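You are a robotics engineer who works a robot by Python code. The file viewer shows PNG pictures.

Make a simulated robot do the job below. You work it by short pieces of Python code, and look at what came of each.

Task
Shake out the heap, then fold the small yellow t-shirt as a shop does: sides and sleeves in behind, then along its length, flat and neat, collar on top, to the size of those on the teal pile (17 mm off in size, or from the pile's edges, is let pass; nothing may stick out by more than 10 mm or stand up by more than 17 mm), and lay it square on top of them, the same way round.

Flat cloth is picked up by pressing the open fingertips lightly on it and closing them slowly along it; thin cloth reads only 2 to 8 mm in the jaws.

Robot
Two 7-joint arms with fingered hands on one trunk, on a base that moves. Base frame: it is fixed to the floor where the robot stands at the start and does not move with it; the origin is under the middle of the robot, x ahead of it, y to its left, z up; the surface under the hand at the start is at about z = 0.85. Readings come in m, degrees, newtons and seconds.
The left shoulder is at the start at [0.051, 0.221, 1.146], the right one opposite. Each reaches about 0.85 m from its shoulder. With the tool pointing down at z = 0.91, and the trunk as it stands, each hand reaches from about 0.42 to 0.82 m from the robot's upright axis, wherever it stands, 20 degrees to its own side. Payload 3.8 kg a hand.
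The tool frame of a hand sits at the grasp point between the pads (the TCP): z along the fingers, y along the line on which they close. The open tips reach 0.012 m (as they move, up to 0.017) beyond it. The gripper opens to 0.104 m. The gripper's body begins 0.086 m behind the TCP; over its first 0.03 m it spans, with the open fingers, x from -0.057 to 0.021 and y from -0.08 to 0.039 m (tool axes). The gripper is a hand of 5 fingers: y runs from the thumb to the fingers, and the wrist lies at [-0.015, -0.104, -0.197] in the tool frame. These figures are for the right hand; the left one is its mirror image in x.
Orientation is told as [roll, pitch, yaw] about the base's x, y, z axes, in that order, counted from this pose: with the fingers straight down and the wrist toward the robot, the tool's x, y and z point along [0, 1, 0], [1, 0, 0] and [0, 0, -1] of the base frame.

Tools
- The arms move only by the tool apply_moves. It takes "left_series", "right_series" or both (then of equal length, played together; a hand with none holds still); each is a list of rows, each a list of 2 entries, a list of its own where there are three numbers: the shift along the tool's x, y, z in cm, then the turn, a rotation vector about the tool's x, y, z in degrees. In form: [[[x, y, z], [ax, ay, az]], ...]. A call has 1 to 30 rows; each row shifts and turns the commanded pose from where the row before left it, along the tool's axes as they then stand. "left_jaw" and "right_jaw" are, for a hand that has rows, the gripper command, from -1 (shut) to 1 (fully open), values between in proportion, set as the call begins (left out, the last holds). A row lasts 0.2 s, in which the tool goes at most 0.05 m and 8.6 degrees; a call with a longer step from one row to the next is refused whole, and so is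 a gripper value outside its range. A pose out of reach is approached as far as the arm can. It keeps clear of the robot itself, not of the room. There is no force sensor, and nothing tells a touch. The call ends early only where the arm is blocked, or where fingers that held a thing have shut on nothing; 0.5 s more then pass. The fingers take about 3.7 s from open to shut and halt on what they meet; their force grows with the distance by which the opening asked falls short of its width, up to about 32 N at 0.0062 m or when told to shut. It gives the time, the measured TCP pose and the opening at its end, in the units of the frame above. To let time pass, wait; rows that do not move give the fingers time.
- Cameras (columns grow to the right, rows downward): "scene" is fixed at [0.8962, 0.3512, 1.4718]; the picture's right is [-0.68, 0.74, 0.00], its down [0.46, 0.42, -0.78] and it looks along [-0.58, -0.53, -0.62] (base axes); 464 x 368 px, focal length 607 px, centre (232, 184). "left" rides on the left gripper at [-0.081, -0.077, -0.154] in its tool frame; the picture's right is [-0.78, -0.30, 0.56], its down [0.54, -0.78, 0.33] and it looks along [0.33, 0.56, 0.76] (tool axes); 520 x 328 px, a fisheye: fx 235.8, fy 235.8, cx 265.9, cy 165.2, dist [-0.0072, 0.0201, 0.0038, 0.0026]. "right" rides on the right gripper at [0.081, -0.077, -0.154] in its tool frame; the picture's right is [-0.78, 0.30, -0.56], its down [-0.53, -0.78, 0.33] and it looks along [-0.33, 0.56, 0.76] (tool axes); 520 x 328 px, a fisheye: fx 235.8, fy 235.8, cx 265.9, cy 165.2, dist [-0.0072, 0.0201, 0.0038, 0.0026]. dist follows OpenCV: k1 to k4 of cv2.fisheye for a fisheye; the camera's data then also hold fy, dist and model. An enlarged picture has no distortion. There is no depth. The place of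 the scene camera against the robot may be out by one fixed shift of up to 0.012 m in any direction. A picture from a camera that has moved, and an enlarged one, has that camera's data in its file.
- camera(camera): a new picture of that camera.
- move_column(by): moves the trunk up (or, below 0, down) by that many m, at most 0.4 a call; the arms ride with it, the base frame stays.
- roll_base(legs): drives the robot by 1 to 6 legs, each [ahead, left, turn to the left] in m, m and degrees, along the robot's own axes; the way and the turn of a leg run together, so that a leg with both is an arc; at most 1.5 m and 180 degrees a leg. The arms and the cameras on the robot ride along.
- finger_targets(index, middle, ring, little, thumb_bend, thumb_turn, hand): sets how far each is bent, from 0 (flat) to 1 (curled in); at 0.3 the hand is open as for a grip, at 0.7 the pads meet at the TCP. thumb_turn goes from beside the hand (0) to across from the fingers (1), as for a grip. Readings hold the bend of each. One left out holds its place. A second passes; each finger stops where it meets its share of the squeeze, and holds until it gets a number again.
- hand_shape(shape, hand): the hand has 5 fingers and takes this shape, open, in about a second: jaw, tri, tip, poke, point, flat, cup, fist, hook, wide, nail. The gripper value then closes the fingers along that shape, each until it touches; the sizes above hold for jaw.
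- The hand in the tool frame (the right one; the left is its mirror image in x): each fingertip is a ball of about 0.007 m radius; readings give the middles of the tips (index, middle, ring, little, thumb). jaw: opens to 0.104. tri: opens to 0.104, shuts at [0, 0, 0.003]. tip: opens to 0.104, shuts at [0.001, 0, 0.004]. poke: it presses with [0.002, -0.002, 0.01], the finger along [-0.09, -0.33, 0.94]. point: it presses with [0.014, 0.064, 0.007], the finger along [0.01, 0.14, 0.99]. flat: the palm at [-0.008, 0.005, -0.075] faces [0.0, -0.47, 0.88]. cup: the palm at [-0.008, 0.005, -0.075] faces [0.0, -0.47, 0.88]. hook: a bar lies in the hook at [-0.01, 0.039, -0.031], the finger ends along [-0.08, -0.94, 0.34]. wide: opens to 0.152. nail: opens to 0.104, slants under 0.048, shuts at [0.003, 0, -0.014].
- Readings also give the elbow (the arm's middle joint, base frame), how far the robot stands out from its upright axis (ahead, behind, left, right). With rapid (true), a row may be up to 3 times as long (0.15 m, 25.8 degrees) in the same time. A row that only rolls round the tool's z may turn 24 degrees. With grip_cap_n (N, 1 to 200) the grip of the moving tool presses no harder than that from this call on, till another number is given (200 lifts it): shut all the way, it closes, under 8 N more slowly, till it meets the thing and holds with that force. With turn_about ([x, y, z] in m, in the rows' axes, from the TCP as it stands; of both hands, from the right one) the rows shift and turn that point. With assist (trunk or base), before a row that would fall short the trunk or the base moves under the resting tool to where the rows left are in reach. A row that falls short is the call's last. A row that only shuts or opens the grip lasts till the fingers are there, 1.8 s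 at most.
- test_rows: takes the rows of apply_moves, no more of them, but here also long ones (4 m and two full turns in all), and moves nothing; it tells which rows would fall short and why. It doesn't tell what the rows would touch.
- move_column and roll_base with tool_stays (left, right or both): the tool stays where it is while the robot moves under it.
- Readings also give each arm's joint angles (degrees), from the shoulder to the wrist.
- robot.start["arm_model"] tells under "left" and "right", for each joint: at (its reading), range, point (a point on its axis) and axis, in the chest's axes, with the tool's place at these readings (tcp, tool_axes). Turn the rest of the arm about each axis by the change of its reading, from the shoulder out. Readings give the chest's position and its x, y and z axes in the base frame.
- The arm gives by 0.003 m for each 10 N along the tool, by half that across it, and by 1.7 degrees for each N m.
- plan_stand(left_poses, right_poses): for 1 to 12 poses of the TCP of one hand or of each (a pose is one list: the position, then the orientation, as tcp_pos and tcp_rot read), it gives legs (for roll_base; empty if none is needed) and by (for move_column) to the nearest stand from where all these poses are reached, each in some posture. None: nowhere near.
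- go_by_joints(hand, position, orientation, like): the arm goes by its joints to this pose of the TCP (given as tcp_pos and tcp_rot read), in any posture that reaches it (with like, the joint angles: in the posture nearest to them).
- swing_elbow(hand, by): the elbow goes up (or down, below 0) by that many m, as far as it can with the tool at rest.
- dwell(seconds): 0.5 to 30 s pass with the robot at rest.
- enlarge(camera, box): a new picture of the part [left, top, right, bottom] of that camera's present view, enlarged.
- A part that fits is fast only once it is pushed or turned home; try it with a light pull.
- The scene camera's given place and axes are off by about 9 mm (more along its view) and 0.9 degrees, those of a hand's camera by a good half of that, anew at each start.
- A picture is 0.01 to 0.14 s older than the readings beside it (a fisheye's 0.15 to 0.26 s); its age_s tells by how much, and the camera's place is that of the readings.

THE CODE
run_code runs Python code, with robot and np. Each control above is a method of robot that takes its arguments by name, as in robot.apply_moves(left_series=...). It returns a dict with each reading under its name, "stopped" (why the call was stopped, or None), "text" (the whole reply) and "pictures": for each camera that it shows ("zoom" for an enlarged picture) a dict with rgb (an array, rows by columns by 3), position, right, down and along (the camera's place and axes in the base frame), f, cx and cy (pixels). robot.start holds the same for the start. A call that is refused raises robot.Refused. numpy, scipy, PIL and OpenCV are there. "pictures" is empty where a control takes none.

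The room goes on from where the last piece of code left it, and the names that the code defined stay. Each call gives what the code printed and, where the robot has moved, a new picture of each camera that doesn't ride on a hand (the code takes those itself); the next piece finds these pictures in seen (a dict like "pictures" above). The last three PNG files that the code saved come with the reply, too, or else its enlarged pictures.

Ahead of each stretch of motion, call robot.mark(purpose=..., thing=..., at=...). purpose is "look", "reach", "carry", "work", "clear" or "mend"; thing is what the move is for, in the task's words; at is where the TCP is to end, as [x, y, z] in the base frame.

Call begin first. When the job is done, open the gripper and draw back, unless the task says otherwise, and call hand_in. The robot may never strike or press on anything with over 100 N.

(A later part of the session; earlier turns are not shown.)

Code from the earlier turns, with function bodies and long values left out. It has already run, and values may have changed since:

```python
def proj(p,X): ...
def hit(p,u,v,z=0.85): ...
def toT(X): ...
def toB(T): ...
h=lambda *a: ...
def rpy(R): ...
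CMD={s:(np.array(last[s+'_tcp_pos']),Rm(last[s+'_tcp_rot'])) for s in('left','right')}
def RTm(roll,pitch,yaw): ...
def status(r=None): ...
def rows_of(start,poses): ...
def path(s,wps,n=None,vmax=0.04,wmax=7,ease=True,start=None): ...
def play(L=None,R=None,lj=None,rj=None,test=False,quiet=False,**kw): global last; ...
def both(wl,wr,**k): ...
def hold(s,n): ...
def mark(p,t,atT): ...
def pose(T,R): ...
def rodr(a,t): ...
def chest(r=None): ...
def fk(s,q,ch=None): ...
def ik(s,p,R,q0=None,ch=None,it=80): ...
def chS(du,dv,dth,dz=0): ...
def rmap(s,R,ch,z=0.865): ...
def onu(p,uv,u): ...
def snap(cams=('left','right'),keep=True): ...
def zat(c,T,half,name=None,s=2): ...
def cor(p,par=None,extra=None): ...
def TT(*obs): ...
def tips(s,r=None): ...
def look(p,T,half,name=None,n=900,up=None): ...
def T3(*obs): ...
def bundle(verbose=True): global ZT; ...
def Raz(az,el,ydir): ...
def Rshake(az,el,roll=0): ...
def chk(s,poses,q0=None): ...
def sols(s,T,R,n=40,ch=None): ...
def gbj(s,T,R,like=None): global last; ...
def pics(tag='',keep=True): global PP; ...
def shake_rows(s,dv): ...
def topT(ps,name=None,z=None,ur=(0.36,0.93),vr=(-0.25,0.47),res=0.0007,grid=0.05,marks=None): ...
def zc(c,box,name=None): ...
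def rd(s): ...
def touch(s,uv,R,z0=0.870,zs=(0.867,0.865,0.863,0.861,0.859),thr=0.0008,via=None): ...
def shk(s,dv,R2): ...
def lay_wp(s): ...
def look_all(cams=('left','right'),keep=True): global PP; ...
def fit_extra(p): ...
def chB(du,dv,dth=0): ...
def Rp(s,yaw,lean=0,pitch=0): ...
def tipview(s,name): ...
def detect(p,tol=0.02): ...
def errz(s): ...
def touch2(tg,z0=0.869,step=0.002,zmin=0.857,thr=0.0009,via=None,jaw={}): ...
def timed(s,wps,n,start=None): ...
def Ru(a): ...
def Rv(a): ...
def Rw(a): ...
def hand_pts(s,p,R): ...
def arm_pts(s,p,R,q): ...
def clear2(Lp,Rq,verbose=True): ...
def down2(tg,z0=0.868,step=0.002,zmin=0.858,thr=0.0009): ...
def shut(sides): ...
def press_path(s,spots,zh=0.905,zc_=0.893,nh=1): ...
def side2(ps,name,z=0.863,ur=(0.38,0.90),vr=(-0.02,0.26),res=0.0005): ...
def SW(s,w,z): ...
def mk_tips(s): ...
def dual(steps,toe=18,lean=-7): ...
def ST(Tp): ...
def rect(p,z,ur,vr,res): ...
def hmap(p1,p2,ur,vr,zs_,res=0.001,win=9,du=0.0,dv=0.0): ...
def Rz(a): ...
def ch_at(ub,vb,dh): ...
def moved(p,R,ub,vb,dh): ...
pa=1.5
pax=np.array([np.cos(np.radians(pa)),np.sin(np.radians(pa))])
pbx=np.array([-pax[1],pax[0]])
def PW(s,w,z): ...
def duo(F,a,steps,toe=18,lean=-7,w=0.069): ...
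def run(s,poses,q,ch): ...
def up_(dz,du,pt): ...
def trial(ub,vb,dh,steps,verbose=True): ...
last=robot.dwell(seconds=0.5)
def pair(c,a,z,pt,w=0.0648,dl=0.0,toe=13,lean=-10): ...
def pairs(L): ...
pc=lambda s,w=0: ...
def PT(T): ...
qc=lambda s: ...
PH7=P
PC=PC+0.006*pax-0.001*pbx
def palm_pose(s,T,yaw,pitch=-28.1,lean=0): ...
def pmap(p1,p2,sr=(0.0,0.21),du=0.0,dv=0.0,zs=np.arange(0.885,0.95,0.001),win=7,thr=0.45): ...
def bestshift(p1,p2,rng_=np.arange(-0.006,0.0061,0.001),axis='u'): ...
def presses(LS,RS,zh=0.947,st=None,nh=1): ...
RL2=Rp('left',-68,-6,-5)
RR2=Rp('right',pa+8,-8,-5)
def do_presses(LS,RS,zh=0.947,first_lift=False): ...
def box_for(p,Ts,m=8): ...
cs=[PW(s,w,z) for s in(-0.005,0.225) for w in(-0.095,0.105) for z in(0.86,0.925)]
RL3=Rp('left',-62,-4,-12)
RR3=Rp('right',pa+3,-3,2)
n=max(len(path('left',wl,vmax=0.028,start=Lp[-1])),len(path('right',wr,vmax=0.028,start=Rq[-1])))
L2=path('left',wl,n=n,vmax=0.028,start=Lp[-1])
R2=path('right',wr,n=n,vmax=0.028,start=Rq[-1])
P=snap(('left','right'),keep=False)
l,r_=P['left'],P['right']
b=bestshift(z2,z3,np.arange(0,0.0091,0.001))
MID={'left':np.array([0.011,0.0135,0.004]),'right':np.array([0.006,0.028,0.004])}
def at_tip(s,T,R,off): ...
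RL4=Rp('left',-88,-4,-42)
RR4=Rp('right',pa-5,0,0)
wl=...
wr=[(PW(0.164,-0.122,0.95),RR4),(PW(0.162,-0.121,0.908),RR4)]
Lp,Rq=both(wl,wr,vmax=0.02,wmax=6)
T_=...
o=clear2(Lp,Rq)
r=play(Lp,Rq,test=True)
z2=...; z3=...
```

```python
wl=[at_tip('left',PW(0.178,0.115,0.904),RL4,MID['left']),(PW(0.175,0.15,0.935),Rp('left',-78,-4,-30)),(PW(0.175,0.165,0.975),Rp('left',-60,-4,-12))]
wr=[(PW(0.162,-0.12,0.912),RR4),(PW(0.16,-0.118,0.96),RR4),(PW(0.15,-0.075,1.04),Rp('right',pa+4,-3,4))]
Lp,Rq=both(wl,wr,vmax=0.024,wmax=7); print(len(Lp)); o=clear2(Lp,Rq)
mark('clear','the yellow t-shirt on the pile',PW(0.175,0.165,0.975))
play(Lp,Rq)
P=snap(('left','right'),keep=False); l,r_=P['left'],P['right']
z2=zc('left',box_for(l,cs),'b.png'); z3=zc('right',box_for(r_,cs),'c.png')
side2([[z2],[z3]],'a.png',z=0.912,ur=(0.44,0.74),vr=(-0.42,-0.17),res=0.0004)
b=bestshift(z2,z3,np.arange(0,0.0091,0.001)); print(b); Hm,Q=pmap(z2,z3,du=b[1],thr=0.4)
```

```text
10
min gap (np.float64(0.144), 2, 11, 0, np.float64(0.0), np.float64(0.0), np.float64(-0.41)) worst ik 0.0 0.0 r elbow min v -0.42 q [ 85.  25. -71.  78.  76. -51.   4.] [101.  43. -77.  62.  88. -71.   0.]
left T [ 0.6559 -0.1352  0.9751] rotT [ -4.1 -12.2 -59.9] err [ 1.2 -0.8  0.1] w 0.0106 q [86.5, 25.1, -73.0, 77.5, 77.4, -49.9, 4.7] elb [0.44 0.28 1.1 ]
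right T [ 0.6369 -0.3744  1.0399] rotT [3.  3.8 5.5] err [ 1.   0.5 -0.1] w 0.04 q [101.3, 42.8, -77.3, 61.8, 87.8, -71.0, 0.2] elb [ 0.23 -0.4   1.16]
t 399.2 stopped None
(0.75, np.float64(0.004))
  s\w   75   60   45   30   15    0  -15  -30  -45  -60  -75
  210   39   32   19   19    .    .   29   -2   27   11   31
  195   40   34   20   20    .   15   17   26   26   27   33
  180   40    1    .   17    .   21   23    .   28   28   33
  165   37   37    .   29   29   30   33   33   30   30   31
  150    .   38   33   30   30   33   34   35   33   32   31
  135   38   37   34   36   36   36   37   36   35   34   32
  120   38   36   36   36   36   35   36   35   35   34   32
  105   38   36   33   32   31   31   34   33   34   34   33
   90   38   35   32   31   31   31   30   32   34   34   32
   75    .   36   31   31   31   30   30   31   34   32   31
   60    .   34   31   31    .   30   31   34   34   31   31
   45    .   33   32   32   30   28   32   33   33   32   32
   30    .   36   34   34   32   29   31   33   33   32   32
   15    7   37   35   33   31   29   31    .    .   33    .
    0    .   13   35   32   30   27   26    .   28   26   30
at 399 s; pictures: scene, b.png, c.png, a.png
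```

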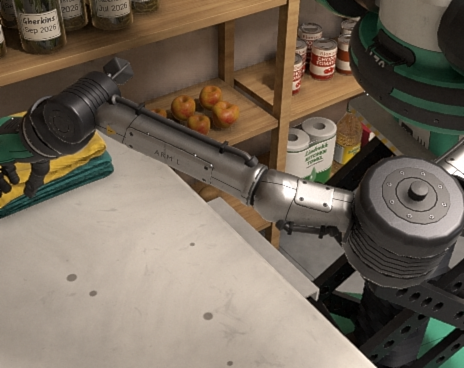

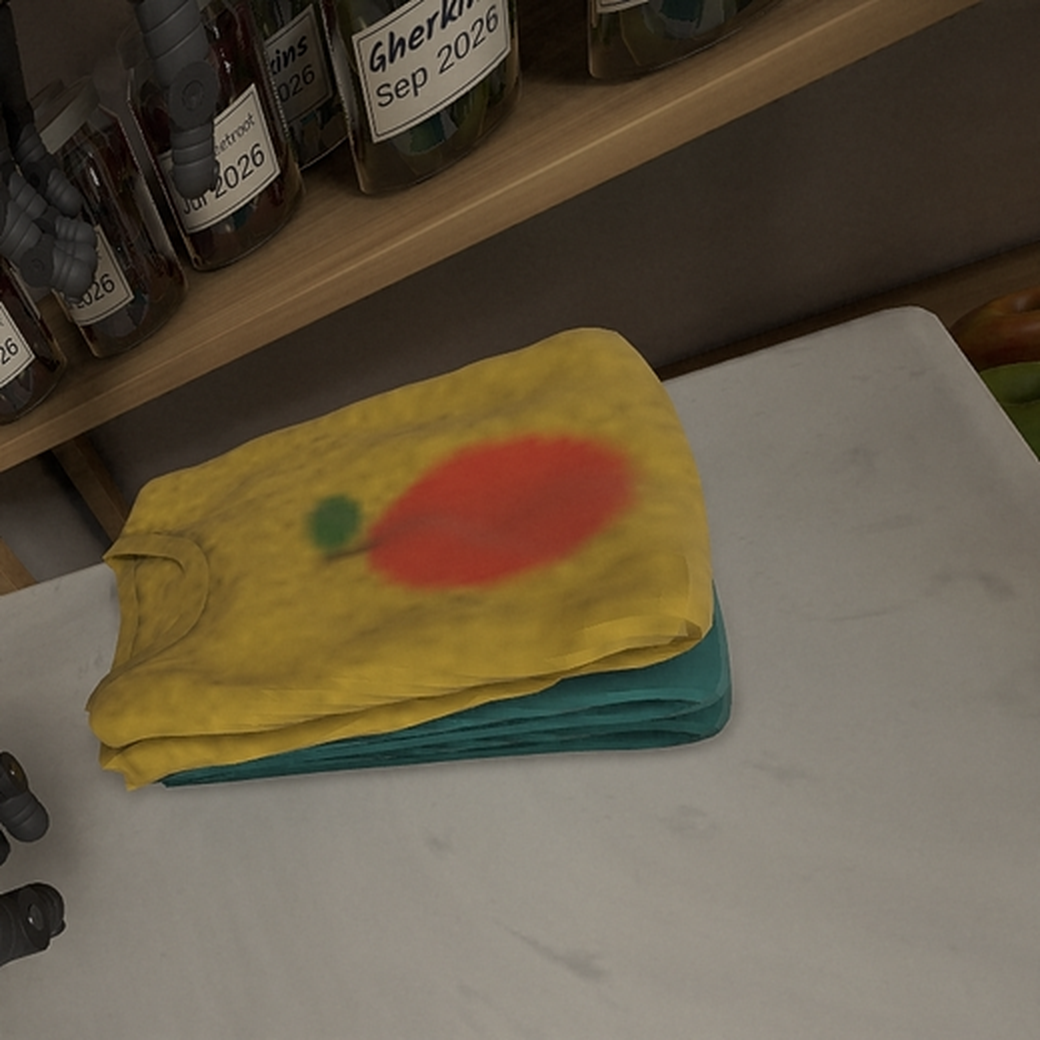

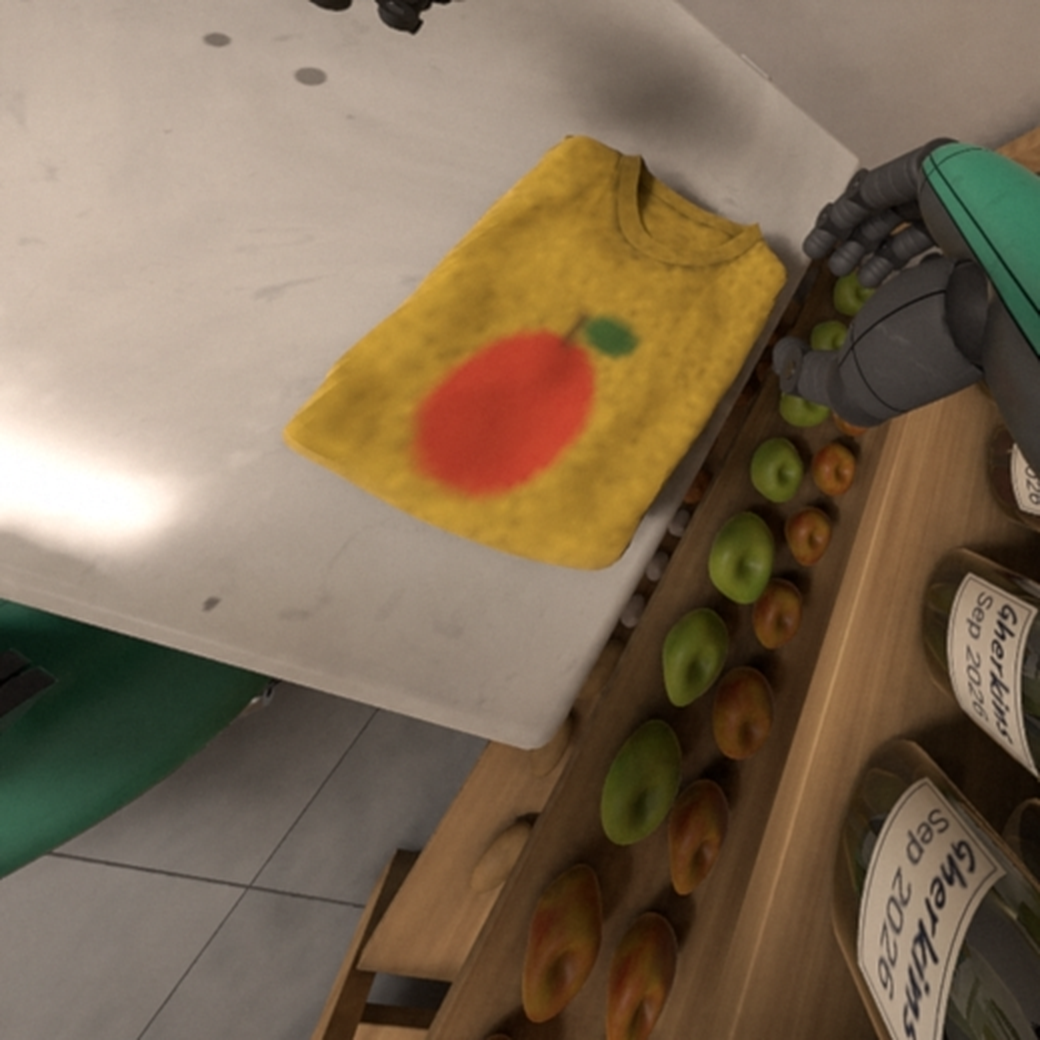

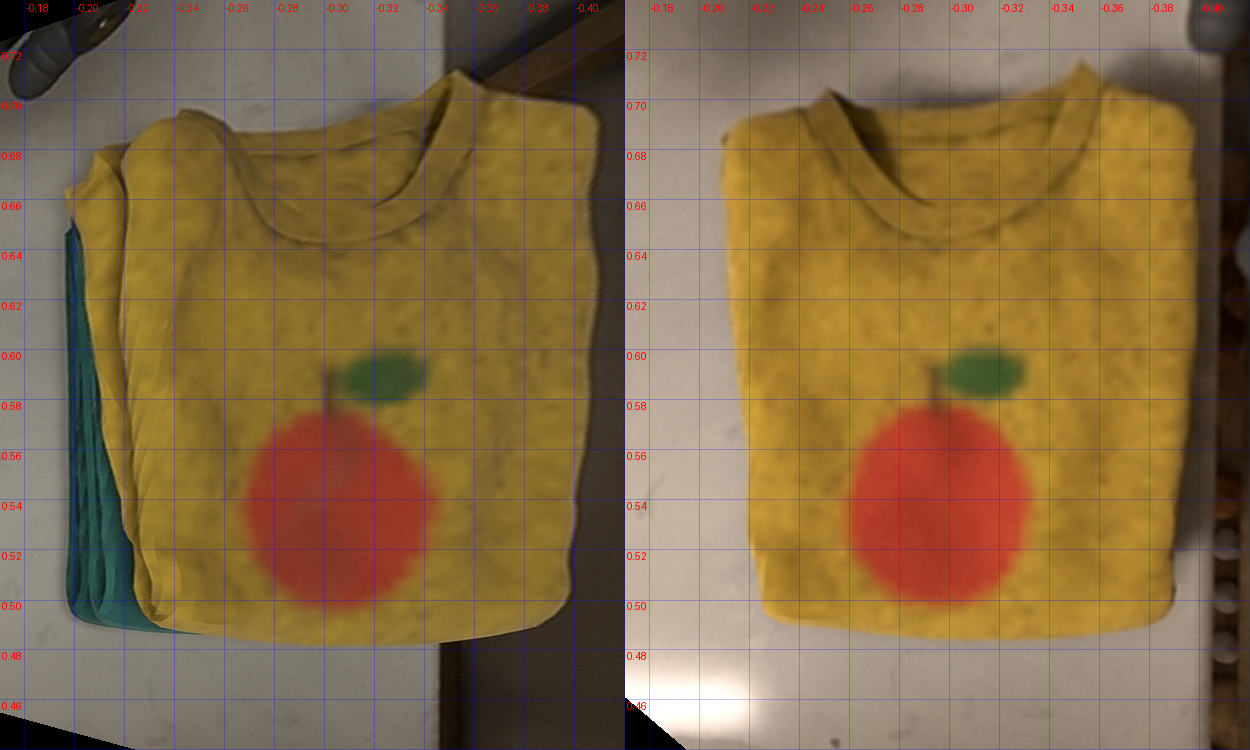

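```python
for zz in (0.888,0.893,0.898,0.903,0.908):
    a=toT(hit(cor(z2),*h(130,791),zz)); b=toT(hit(cor(z2),*h(102,768),zz))
    print(zz,'tip',PT(a),'in right cam',np.round(proj(cor(z3),toB(a))*2),'| upper',PT(b),np.round(proj(cor(z3),toB(b))*2))
print('teal bottom far-left',PT(toT(hit(cor(z2),*h(165,786),0.856))),'teal bottom mid',PT(toT(hit(cor(z2),*h(450,762),0.856))),'near',PT(toT(hit(cor(z2),*h(690,745),0.856))))
print('upper corner',TT((z2,102,768),(z3,567,135)))
for nm,ob in(('collar tip R',((z2,104,556),(z3,758,224))),('collar tip L',((z2,86,711),(z3,640,157))),('shoulder R',((z2,145,483),(z3,786,272))),('near L',((z2,706,637),(z3,284,435)))):
    X,e=TT(*ob); print(nm,PT(X),e)
zL=zat('left',PW(0.185,0.09,0.9),0.045,'a.png'); zR=zat('right',PW(0.19,0.09,0.9),0.045,'b.png')
# outline of the yellow from the right camera, against the bare pile seen earlier
def outline(p,z,col):
    ur=(0.45,0.74); vr=(-0.42,-0.18); a=rect(p,z,ur,vr,0.0005).astype(float)
    m=((a[...,0]>1.6*a[...,2]+10)&(a[...,0]>60)&(a[...,1]>2.0*a[...,2])|((a[...,0]>2.2*a[...,1])&(a[...,0]>100))) if col=='y' else (a[...,1]>1.3*a[...,0])&(a[...,2]>1.1*a[...,0])
    from scipy import ndimage as ni
    m=ni.binary_opening(m,iterations=2); lab,n=ni.label(m); m=lab==np.argmax(np.bincount(lab.ravel())[1:])+1; m=ni.binary_fill_holes(m)
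    i,j=np.nonzero(m); d=np.c_[ur[1]-i*0.0005,vr[1]-j*0.0005]-PC; return d@pax,d@pbx
s_,w_=outline(z3,0.912,'y'); print('yellow s',s_.min().round(4),s_.max().round(4),'w',w_.min().round(4),w_.max().round(4))
for s0 in (0.02,0.06,0.1,0.14,0.18,0.195):
    k=np.abs(s_-s0)<0.002; print(s0,w_[k].min().round(4),w_[k].max().round(4))
s2,w2=outline(PH7['right'],0.891,'t'); s3,w3=outline(PH7['left'],0.891,'t'); print('teal far (right cam)',s2.max().round(4),'left edge',w2.max().round(4),'| (left cam) far',s3.max().round(4),'right edge',w3.min().round(4))
```

```text
0.888 tip [0.1965 0.0889 0.888 ] in right cam [563. 157.] | upper [0.2143 0.0742 0.888 ] [598. 153.]
0.893 tip [0.1933 0.092  0.893 ] in right cam [555. 155.] | upper [0.2108 0.0777 0.893 ] [591. 151.]
0.898 tip [0.1902 0.0952 0.898 ] in right cam [547. 152.] | upper [0.2073 0.0811 0.898 ] [583. 148.]
0.903 tip [0.1871 0.0983 0.903 ] in right cam [539. 149.] | upper [0.2038 0.0845 0.903 ] [575. 145.]
0.908 tip [0.184  0.1014 0.908 ] in right cam [530. 145.] | upper [0.2003 0.088  0.908 ] [567. 142.]
teal bottom far-left [0.1967 0.0681 0.856 ] teal bottom mid [0.075  0.0705 0.856 ] near [0.0086 0.0731 0.856 ]
upper corner (array([ 0.6828, -0.209 ,  0.9106]), [0.0024, 0.0024])
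collar tip R [ 0.2282 -0.0557  0.9115] [0.0018, 0.0018]
collar tip L [0.2234 0.0476 0.9014] [0.0017, 0.0017]
shoulder R [ 0.2023 -0.093   0.9221] [0.0013, 0.0013]
near L [0.0111 0.0754 0.9145] [0.0016, 0.0016]
yellow s 0.0006 0.2271 w -0.1003 0.089
0.02 -0.0852 0.0779
0.06 -0.0908 0.0823
0.1 -0.0958 0.0842
0.14 -0.0999 0.0872
0.18 -0.0999 0.0886
0.195 -0.0988 0.0883
teal far (right cam) 0.2174 left edge 0.0887 | (left cam) far 0.2143 right edge -0.0927
at 399 s; pictures: a.png, b.png
```

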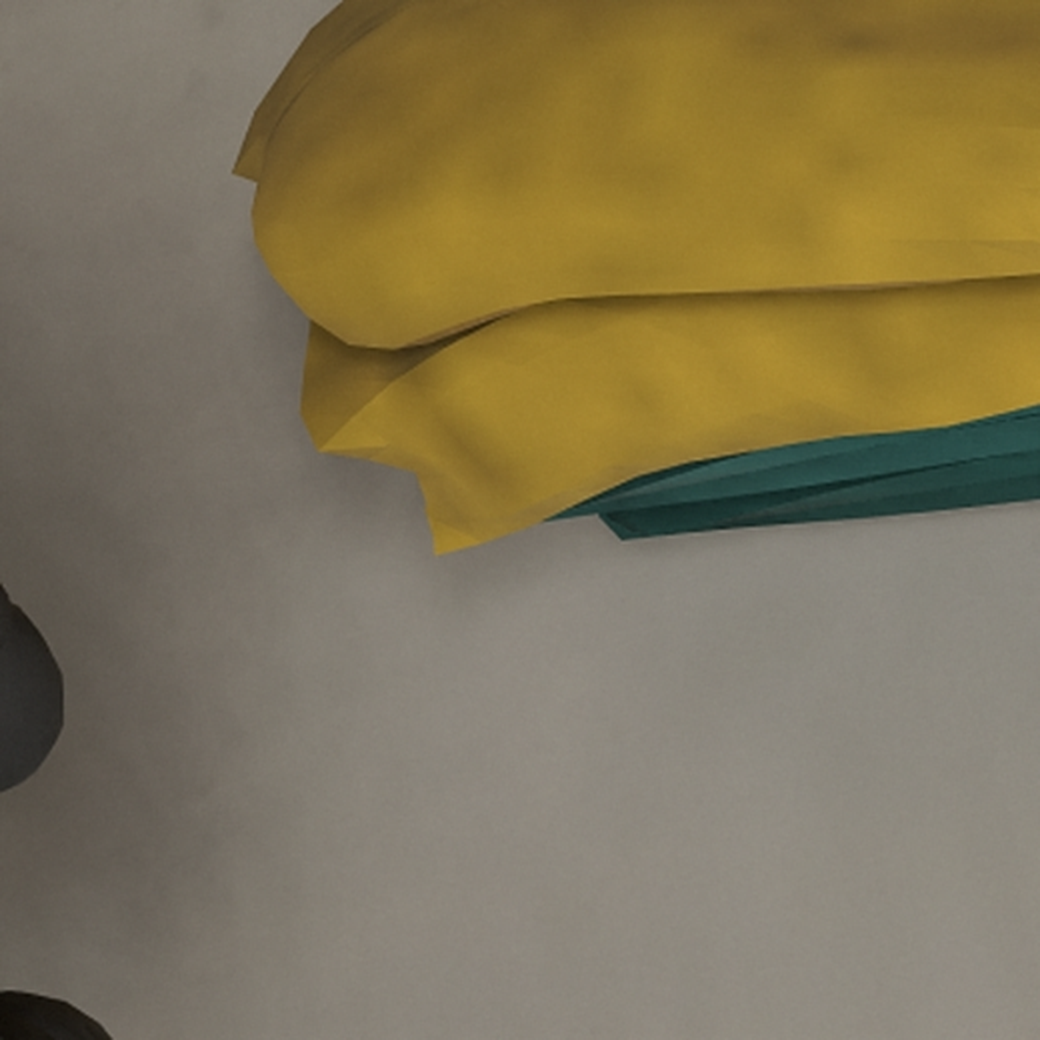

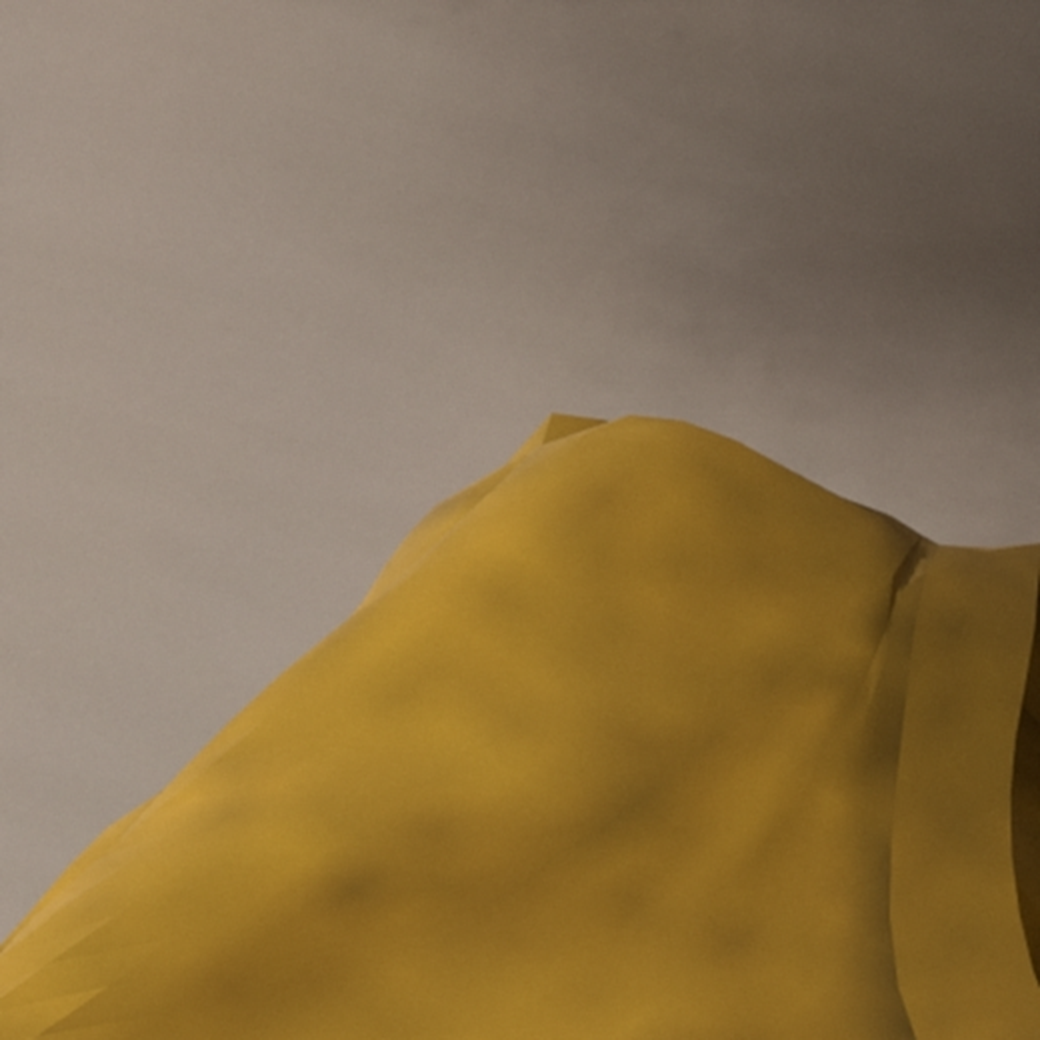

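```python
wl=[([0.60,-0.06,1.04],Rp('left',-45,-2,-6)),([0.54,0.06,1.09],Rp('left',-25,0,0))]
wr=[([0.57,-0.34,1.08],Rp('right',2,-2,2)),([0.50,-0.29,1.10],Rp('right',-4,0,0))]
Lp,Rq=both(wl,wr,vmax=0.022,wmax=5); print(len(Lp)); o=clear2(Lp,Rq); r=play(Lp,Rq,test=True)
if 'every row' in r['text'] and min(x[0] for x in o)>0.03 and min(x[6] for x in o)>=-0.48:
    mark('clear','the yellow t-shirt on the teal pile',[0.50,-0.29,1.10])
    play(Lp,Rq,lj=1,rj=1)
    P=snap(('left','right','scene'),keep=False)
    z1=zc('scene',[0,80,160,235],'a.png'); z2=zat('left',PW(0.11,0,0.9),0.15,'b.png'); z3=zat('right',PW(0.11,0,0.9),0.15,'c.png')
```

```text
15
min gap (np.float64(0.173), 2, 2, 0, np.float64(0.0), np.float64(0.0), np.float64(-0.41)) worst ik 0.0 0.0 r elbow min v -0.46 q [102.  54. -69. 121.  74. -88.  54.] [108.  64. -76. 111.  80. -81.  38.]
every row is in reach
left fingertips at the last pose, as now bent (base frame): [[0.551, -0.054, 1.086], [0.56, -0.04, 1.086], [0.57, -0.027, 1.09], [0.581, -0.015, 1.102], [0.531, -0.033, 1.087]]
right fingertips at the last pose, as now bent (base frame): [[0.466, -0.378, 1.096], [0.462, -0.394, 1.096], [0.458, -0.411, 1.1], [0.456, -0.425, 1.112], [0.411, -0.37, 1.097]]
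left T [0.5414 0.0599 1.09  ] rotT [  0.2  -0.3 -25. ] err [ 1.4 -0.1  0. ] w 0.1001 q [101.9, 54.0, -68.7, 120.9, 73.8, -88.5, 53.8] elb [0.39 0.42 1.17]
right T [ 0.5006 -0.2901  1.0996] rotT [ 0.2  0.  -4.1] err [ 0.6 -0.1 -0.4] w 0.0979 q [108.5, 64.0, -76.4, 111.2, 80.1, -80.3, 38.1] elb [ 0.13 -0.45  1.18]
t 402.7 stopped None
at 404 s; pictures: scene, a.png, b.png, c.png
```

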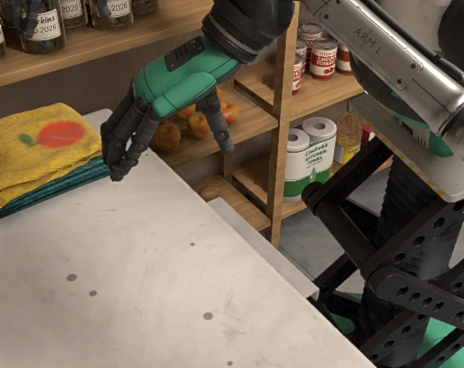

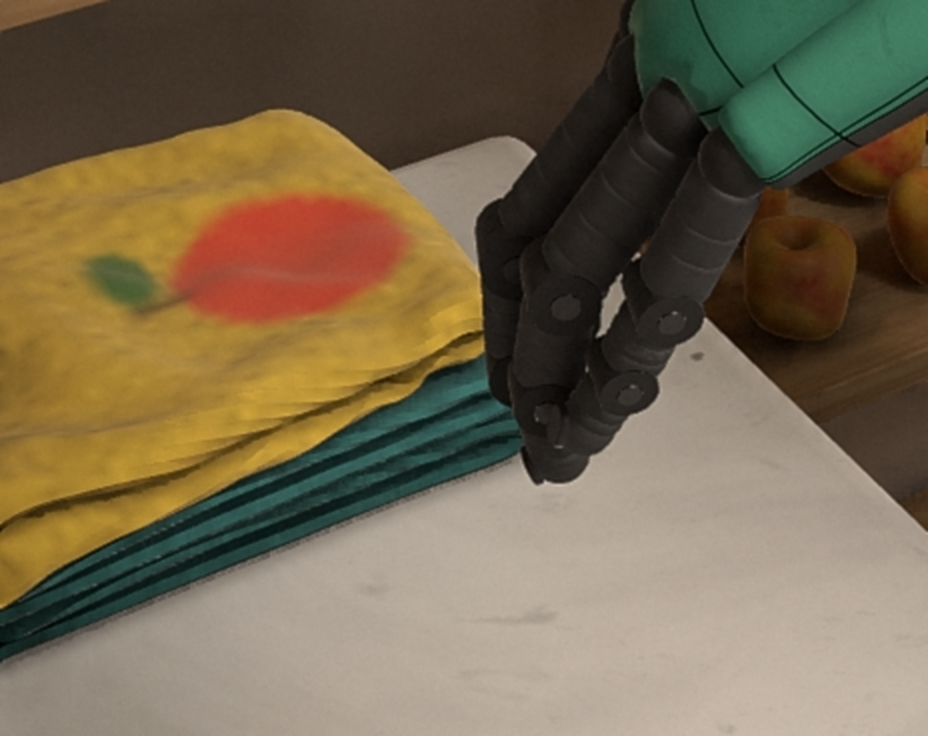

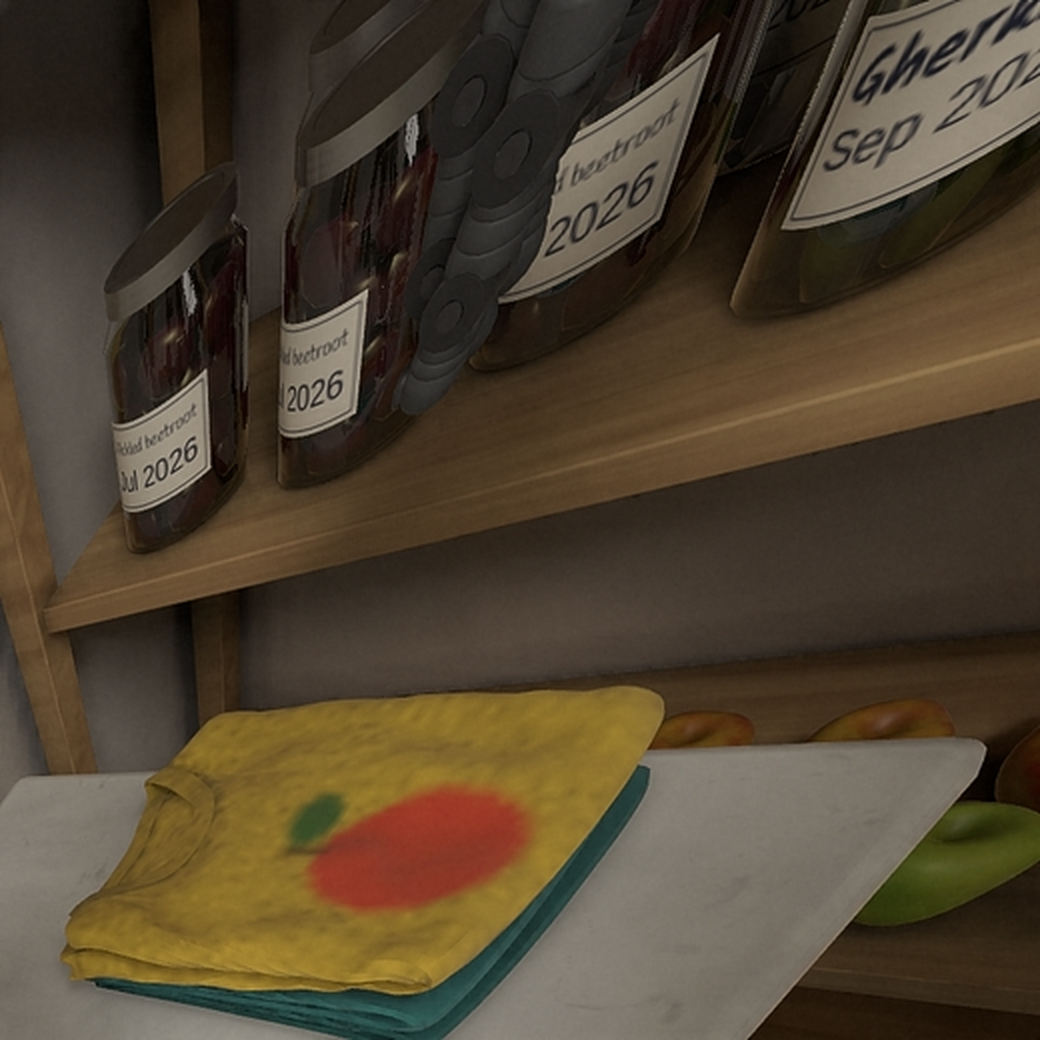

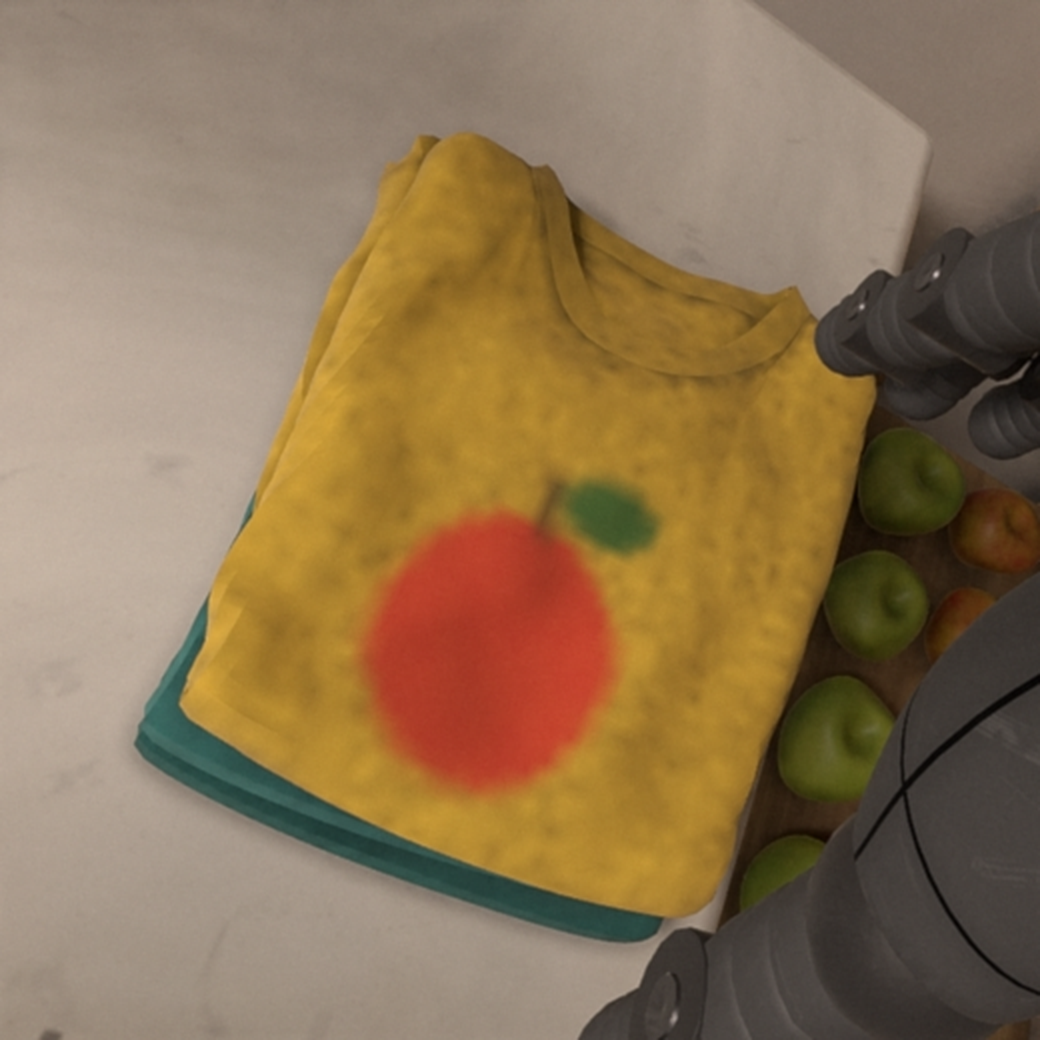

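```python
print('cam',PT(toT(z3['position'])))
for nm,q,zz in(('hem upper corner',(417,136),0.909),('hem low tip',(386,167),0.892),('hem edge s~.14',(335,275),0.897),('top edge far',(425,160),0.918),('top edge',(395,215),0.916),('top edge mid',(350,295),0.914),('teal near-left',(140,725),0.888),('teal left',(250,500),0.888),('yellow near-left',(181,705),0.91)):
    print(nm,PT(toT(hit(cor(z3),*h(*q),zz))))
print('hem low tip tri',PT(TT((z3,386,167),(zL,437,555))[0]),'upper',PT(TT((z3,417,136),(zL,318,452))[0]))
s_,w_=outline(z3,0.908,'y'); print('yellow s',s_.min().round(4),s_.max().round(4),'w',w_.min().round(4),w_.max().round(4))
topT([z3],'a.png',z=0.905,ur=(0.45,0.74),vr=(-0.43,-0.17),res=0.0003,grid=0.02)
```

```text
cam [-0.0527  0.1014  1.2533]
hem upper corner [0.2009 0.0905 0.909 ]
hem low tip [0.1954 0.0941 0.892 ]
hem edge s~.14 [0.1466 0.0917 0.897 ]
top edge far [0.1876 0.0851 0.918 ]
top edge [0.165  0.0851 0.916 ]
top edge mid [0.1336 0.0855 0.914 ]
teal near-left [0.0056 0.0801 0.888 ]
teal left [0.0724 0.0823 0.888 ]
yellow near-left [0.0099 0.0746 0.91  ]
hem low tip tri [0.1923 0.0941 0.8966] upper [0.1984 0.0906 0.9112]
yellow s -0.0035 0.2286 w -0.1044 0.0922
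at 404 s; pictures: a.png
```

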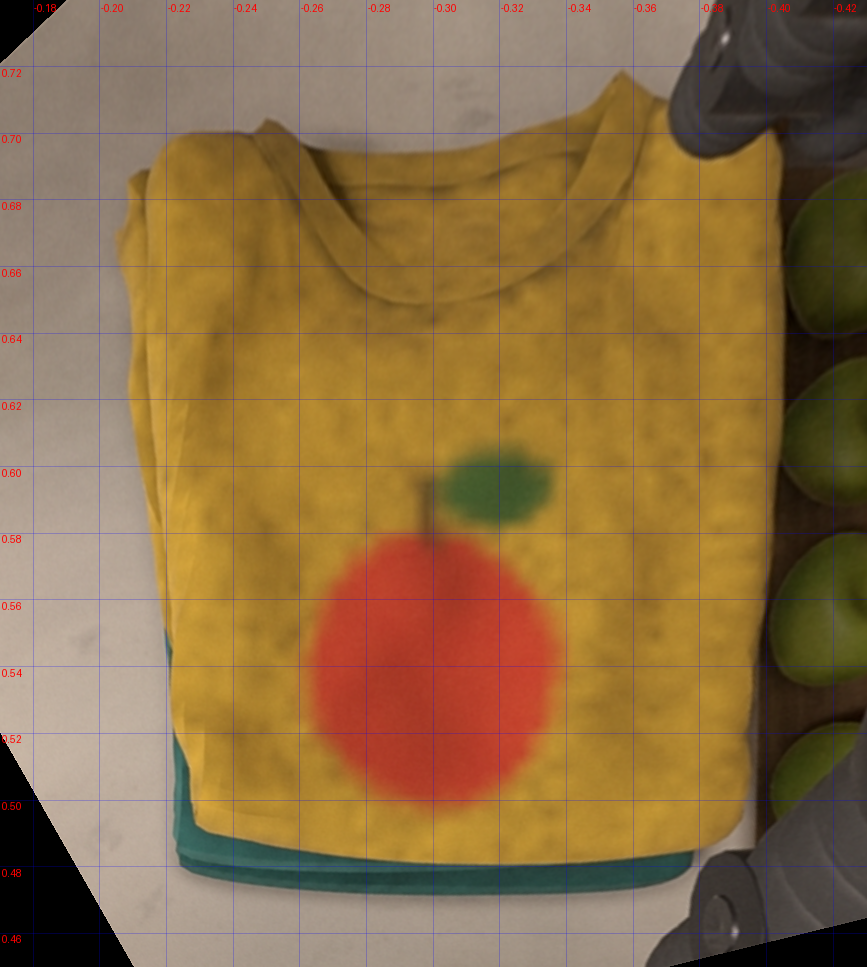

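```python
REF2=z3; CMD_back=dict(CMD)
RR5=Rp('right',pa+2,-2,0)
wr=[(PW(0.11,0.035,1.02),RR5),(PW(0.148,0.042,0.95),RR5),(PW(0.148,0.042,0.92),RR5),(PW(0.148,0.042,0.9125),RR5)]
Rq=path('right',wr,n=14,vmax=0.024)
Rq+=[(toB(PW(0.148,0.042+d,0.9125)),RR5) for d in(0.001,0.004,0.007,0.009,0.0095)]
o=clear2(hold('left',1),Rq); r=play(None,Rq,test=True)
if 'every row' in r['text'] and min(x[0] for x in o)>0.03:
    mark('work','the top half of the yellow t-shirt, drawn over its hem',PW(0.148,0.051,0.9125))
    play(None,Rq,rj=-0.25)
    print(rd('right'))
    z1=zc('scene',[0,80,160,235],'a.png'); z3=zat('right',PW(0.16,0.07,0.905),0.07,'c.png'); z4=zat('right',PW(0.12,0.0,0.905),0.14,'b.png')
    print('cam',PT(toT(z3['position'])))
```

```text
min gap (np.float64(0.17), 11, 11, 2, np.float64(0.0), np.float64(0.0), np.float64(-0.45)) worst ik 0.0 0.0 r elbow min v -0.45 q [102.  54. -69. 121.  74. -89.  54.] [ 91.  43. -86.  86.  69. -55.  31.]
every row is in reach
right fingertips at the last pose, as now bent (base frame): [[0.632, -0.361, 0.91], [0.632, -0.378, 0.908], [0.631, -0.395, 0.911], [0.626, -0.41, 0.93], [0.515, -0.353, 0.911]]
left T [0.5413 0.0597 1.0901] rotT [  0.2  -0.2 -25.1] err [ 1.3 -0.3  0.1] w 0.1001 q [102.1, 53.8, -68.5, 120.8, 73.9, -88.6, 53.7] elb [0.39 0.42 1.17]
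right T [ 0.6309 -0.2487  0.9131] rotT [1.8 0.1 3.7] err [ 0.3 -0.2  0.6] w 0.0385 q [91.4, 43.4, -86.3, 85.8, 69.0, -55.0, 30.5] elb [ 0.23 -0.41  1.12]
t 410.7 stopped None
z 0.9125 err [ 0.3 -0.2  0.6] rot [ 0.1 -0.2 -0.2] tipsz [4.2 4.4 1.5 3.6] tipsy [ 25.9  27.2  27.2 -27.3]
cam [0.0679 0.1247 1.069 ]
at 411 s; pictures: scene, a.png, c.png, b.png
```

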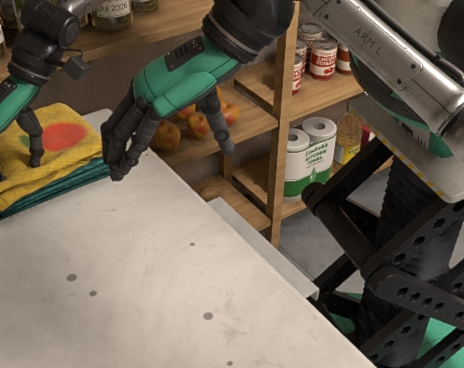

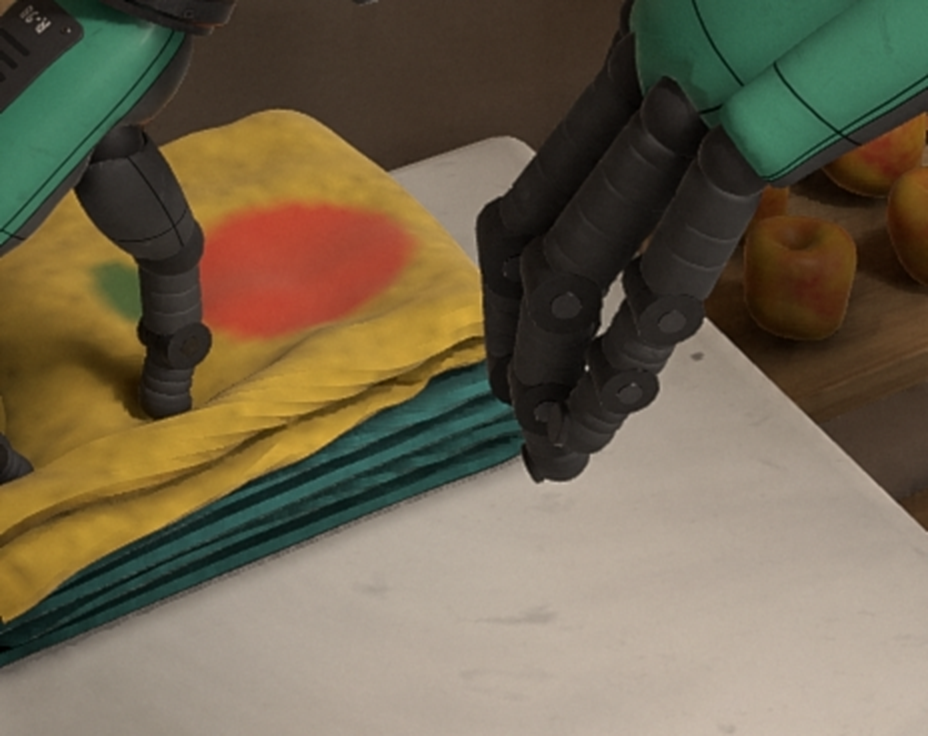

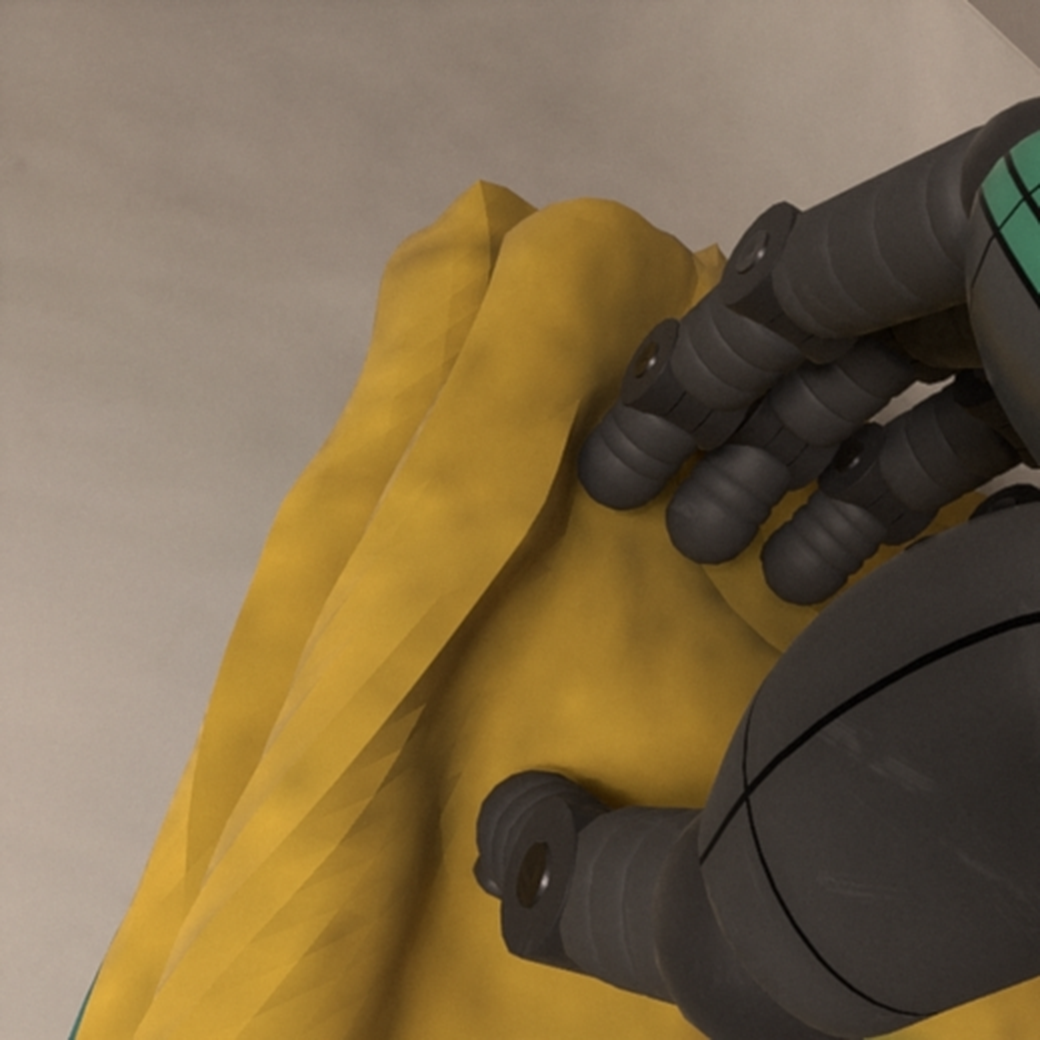

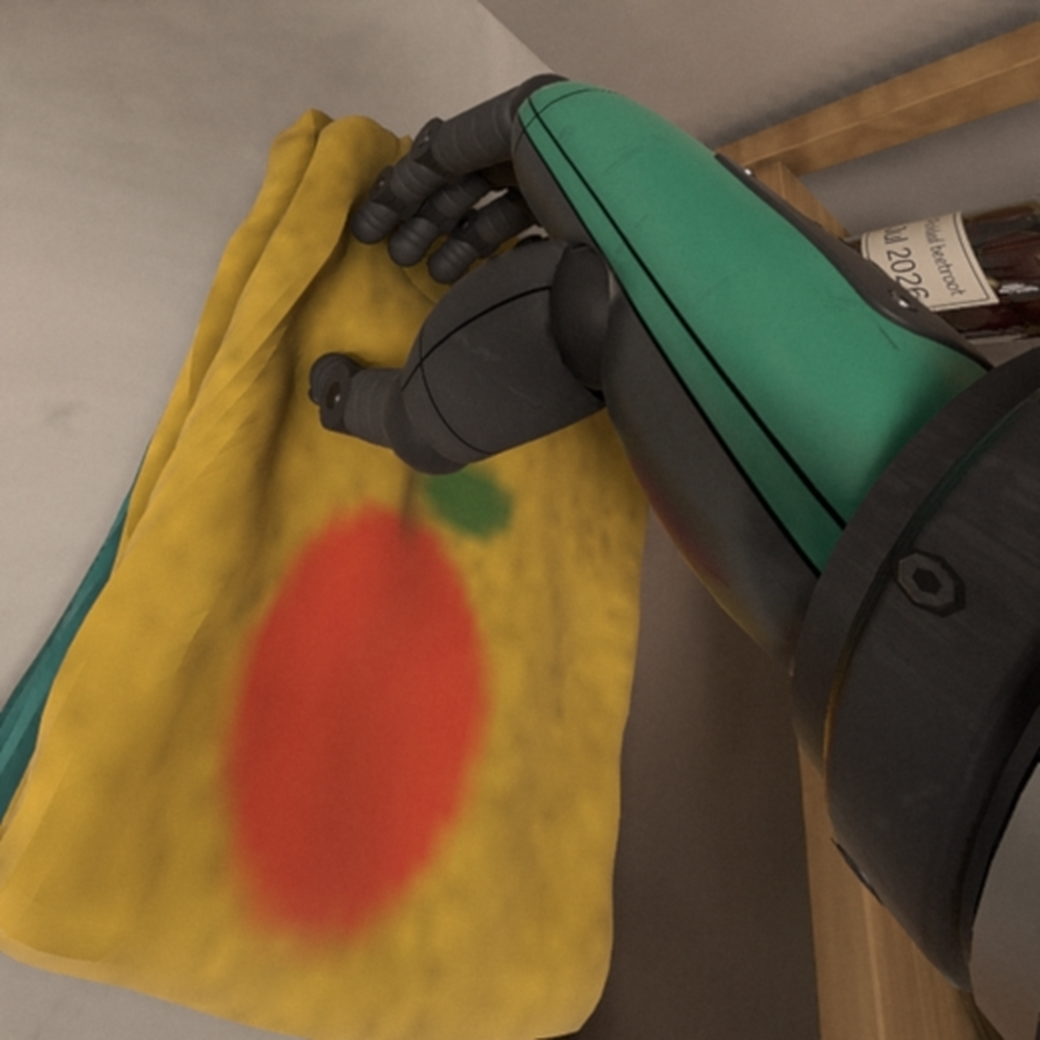

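```python
RO=Rp('right',-2,0,0)
Rq=path('right',[(PW(0.148,0.052,0.945),RR5),(PW(0.12,0.03,1.0),RO),(PW(0.09,0.008,1.04),RO)],vmax=0.024)
o=clear2(hold('left',1),Rq)
mark('clear','the yellow t-shirt on the teal pile',PW(0.09,0.008,1.04))
play(None,Rq)
z1=zc('scene',[0,80,160,235],'a.png'); z3=zat('right',PW(0.11,0.0,0.905),0.15,'b.png'); z2=zat('left',PW(0.11,0,0.9),0.15,None)
print('cam',PT(toT(z3['position'])))
side2([[REF2],[z3]],'c.png',z=0.912,ur=(0.45,0.74),vr=(-0.43,-0.17),res=0.0004)
b=bestshift(z2,z3,np.arange(-0.002,0.0091,0.001)); print(b); Hm,Q=pmap(z2,z3,du=b[1],thr=0.4)
```

```text
min gap (np.float64(0.171), 2, 11, 2, np.float64(0.0), np.float64(0.0), np.float64(-0.41)) worst ik 0.0 0.0 r elbow min v -0.44 q [102.  54. -68. 121.  74. -89.  54.] [103.  55. -81.  98.  75. -71.  33.]
left T [0.5417 0.0599 1.0898] rotT [  0.2  -0.2 -25. ] err [ 1.7 -0.1 -0.2] w 0.1001 q [101.8, 53.9, -68.7, 120.9, 73.7, -88.4, 53.7] elb [0.39 0.42 1.17]
right T [ 0.5743 -0.2928  1.0399] rotT [ 0.1  0.1 -2. ] err [ 0.5  0.7 -0.1] w 0.0396 q [101.7, 54.7, -80.0, 97.8, 74.5, -71.0, 33.0] elb [ 0.18 -0.44  1.16]
t 412.9 stopped None
cam [0.018  0.0941 1.1937]
(0.777, np.float64(0.003))
  s\w   75   60   45   30   15    0  -15  -30  -45  -60  -75
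  210   21    9    9    .    .   -1    3   41   40   41   39
  195   22   20    .    .    7    4    6    .   50   46   45
  180   23   20   17   14    .   11   14   15    .    .    .
  165   28   22   17   14   15   18   20   19   17    .    .
  150   29   24   20   17   20   21   21   22   20   19   17
  135   29   26   22   23   23   23   23   22   21   19   17
  120   29   21   20   22   21   19   22   21   20    .    .
  105   21   21   20   19   18   18   19   18    .    .    .
   90   27   23   20   18   18   18   17   14    .    2    .
   75    3   25   19   17   18   18   17   17    .    3    .
   60    .   24   19   17   16   15   18   19    .    .    .
   45    .   24   21   19   16   14   17   17   19   17   16
   30    8   25   23   22   21   16   15   17   21   19   14
   15    9   18   20   19   19   18   16   18   23    .    .
    0   17   18   18   17   15   15   17   17   27   24    .
at 413 s; pictures: scene, a.png, b.png, c.png
```

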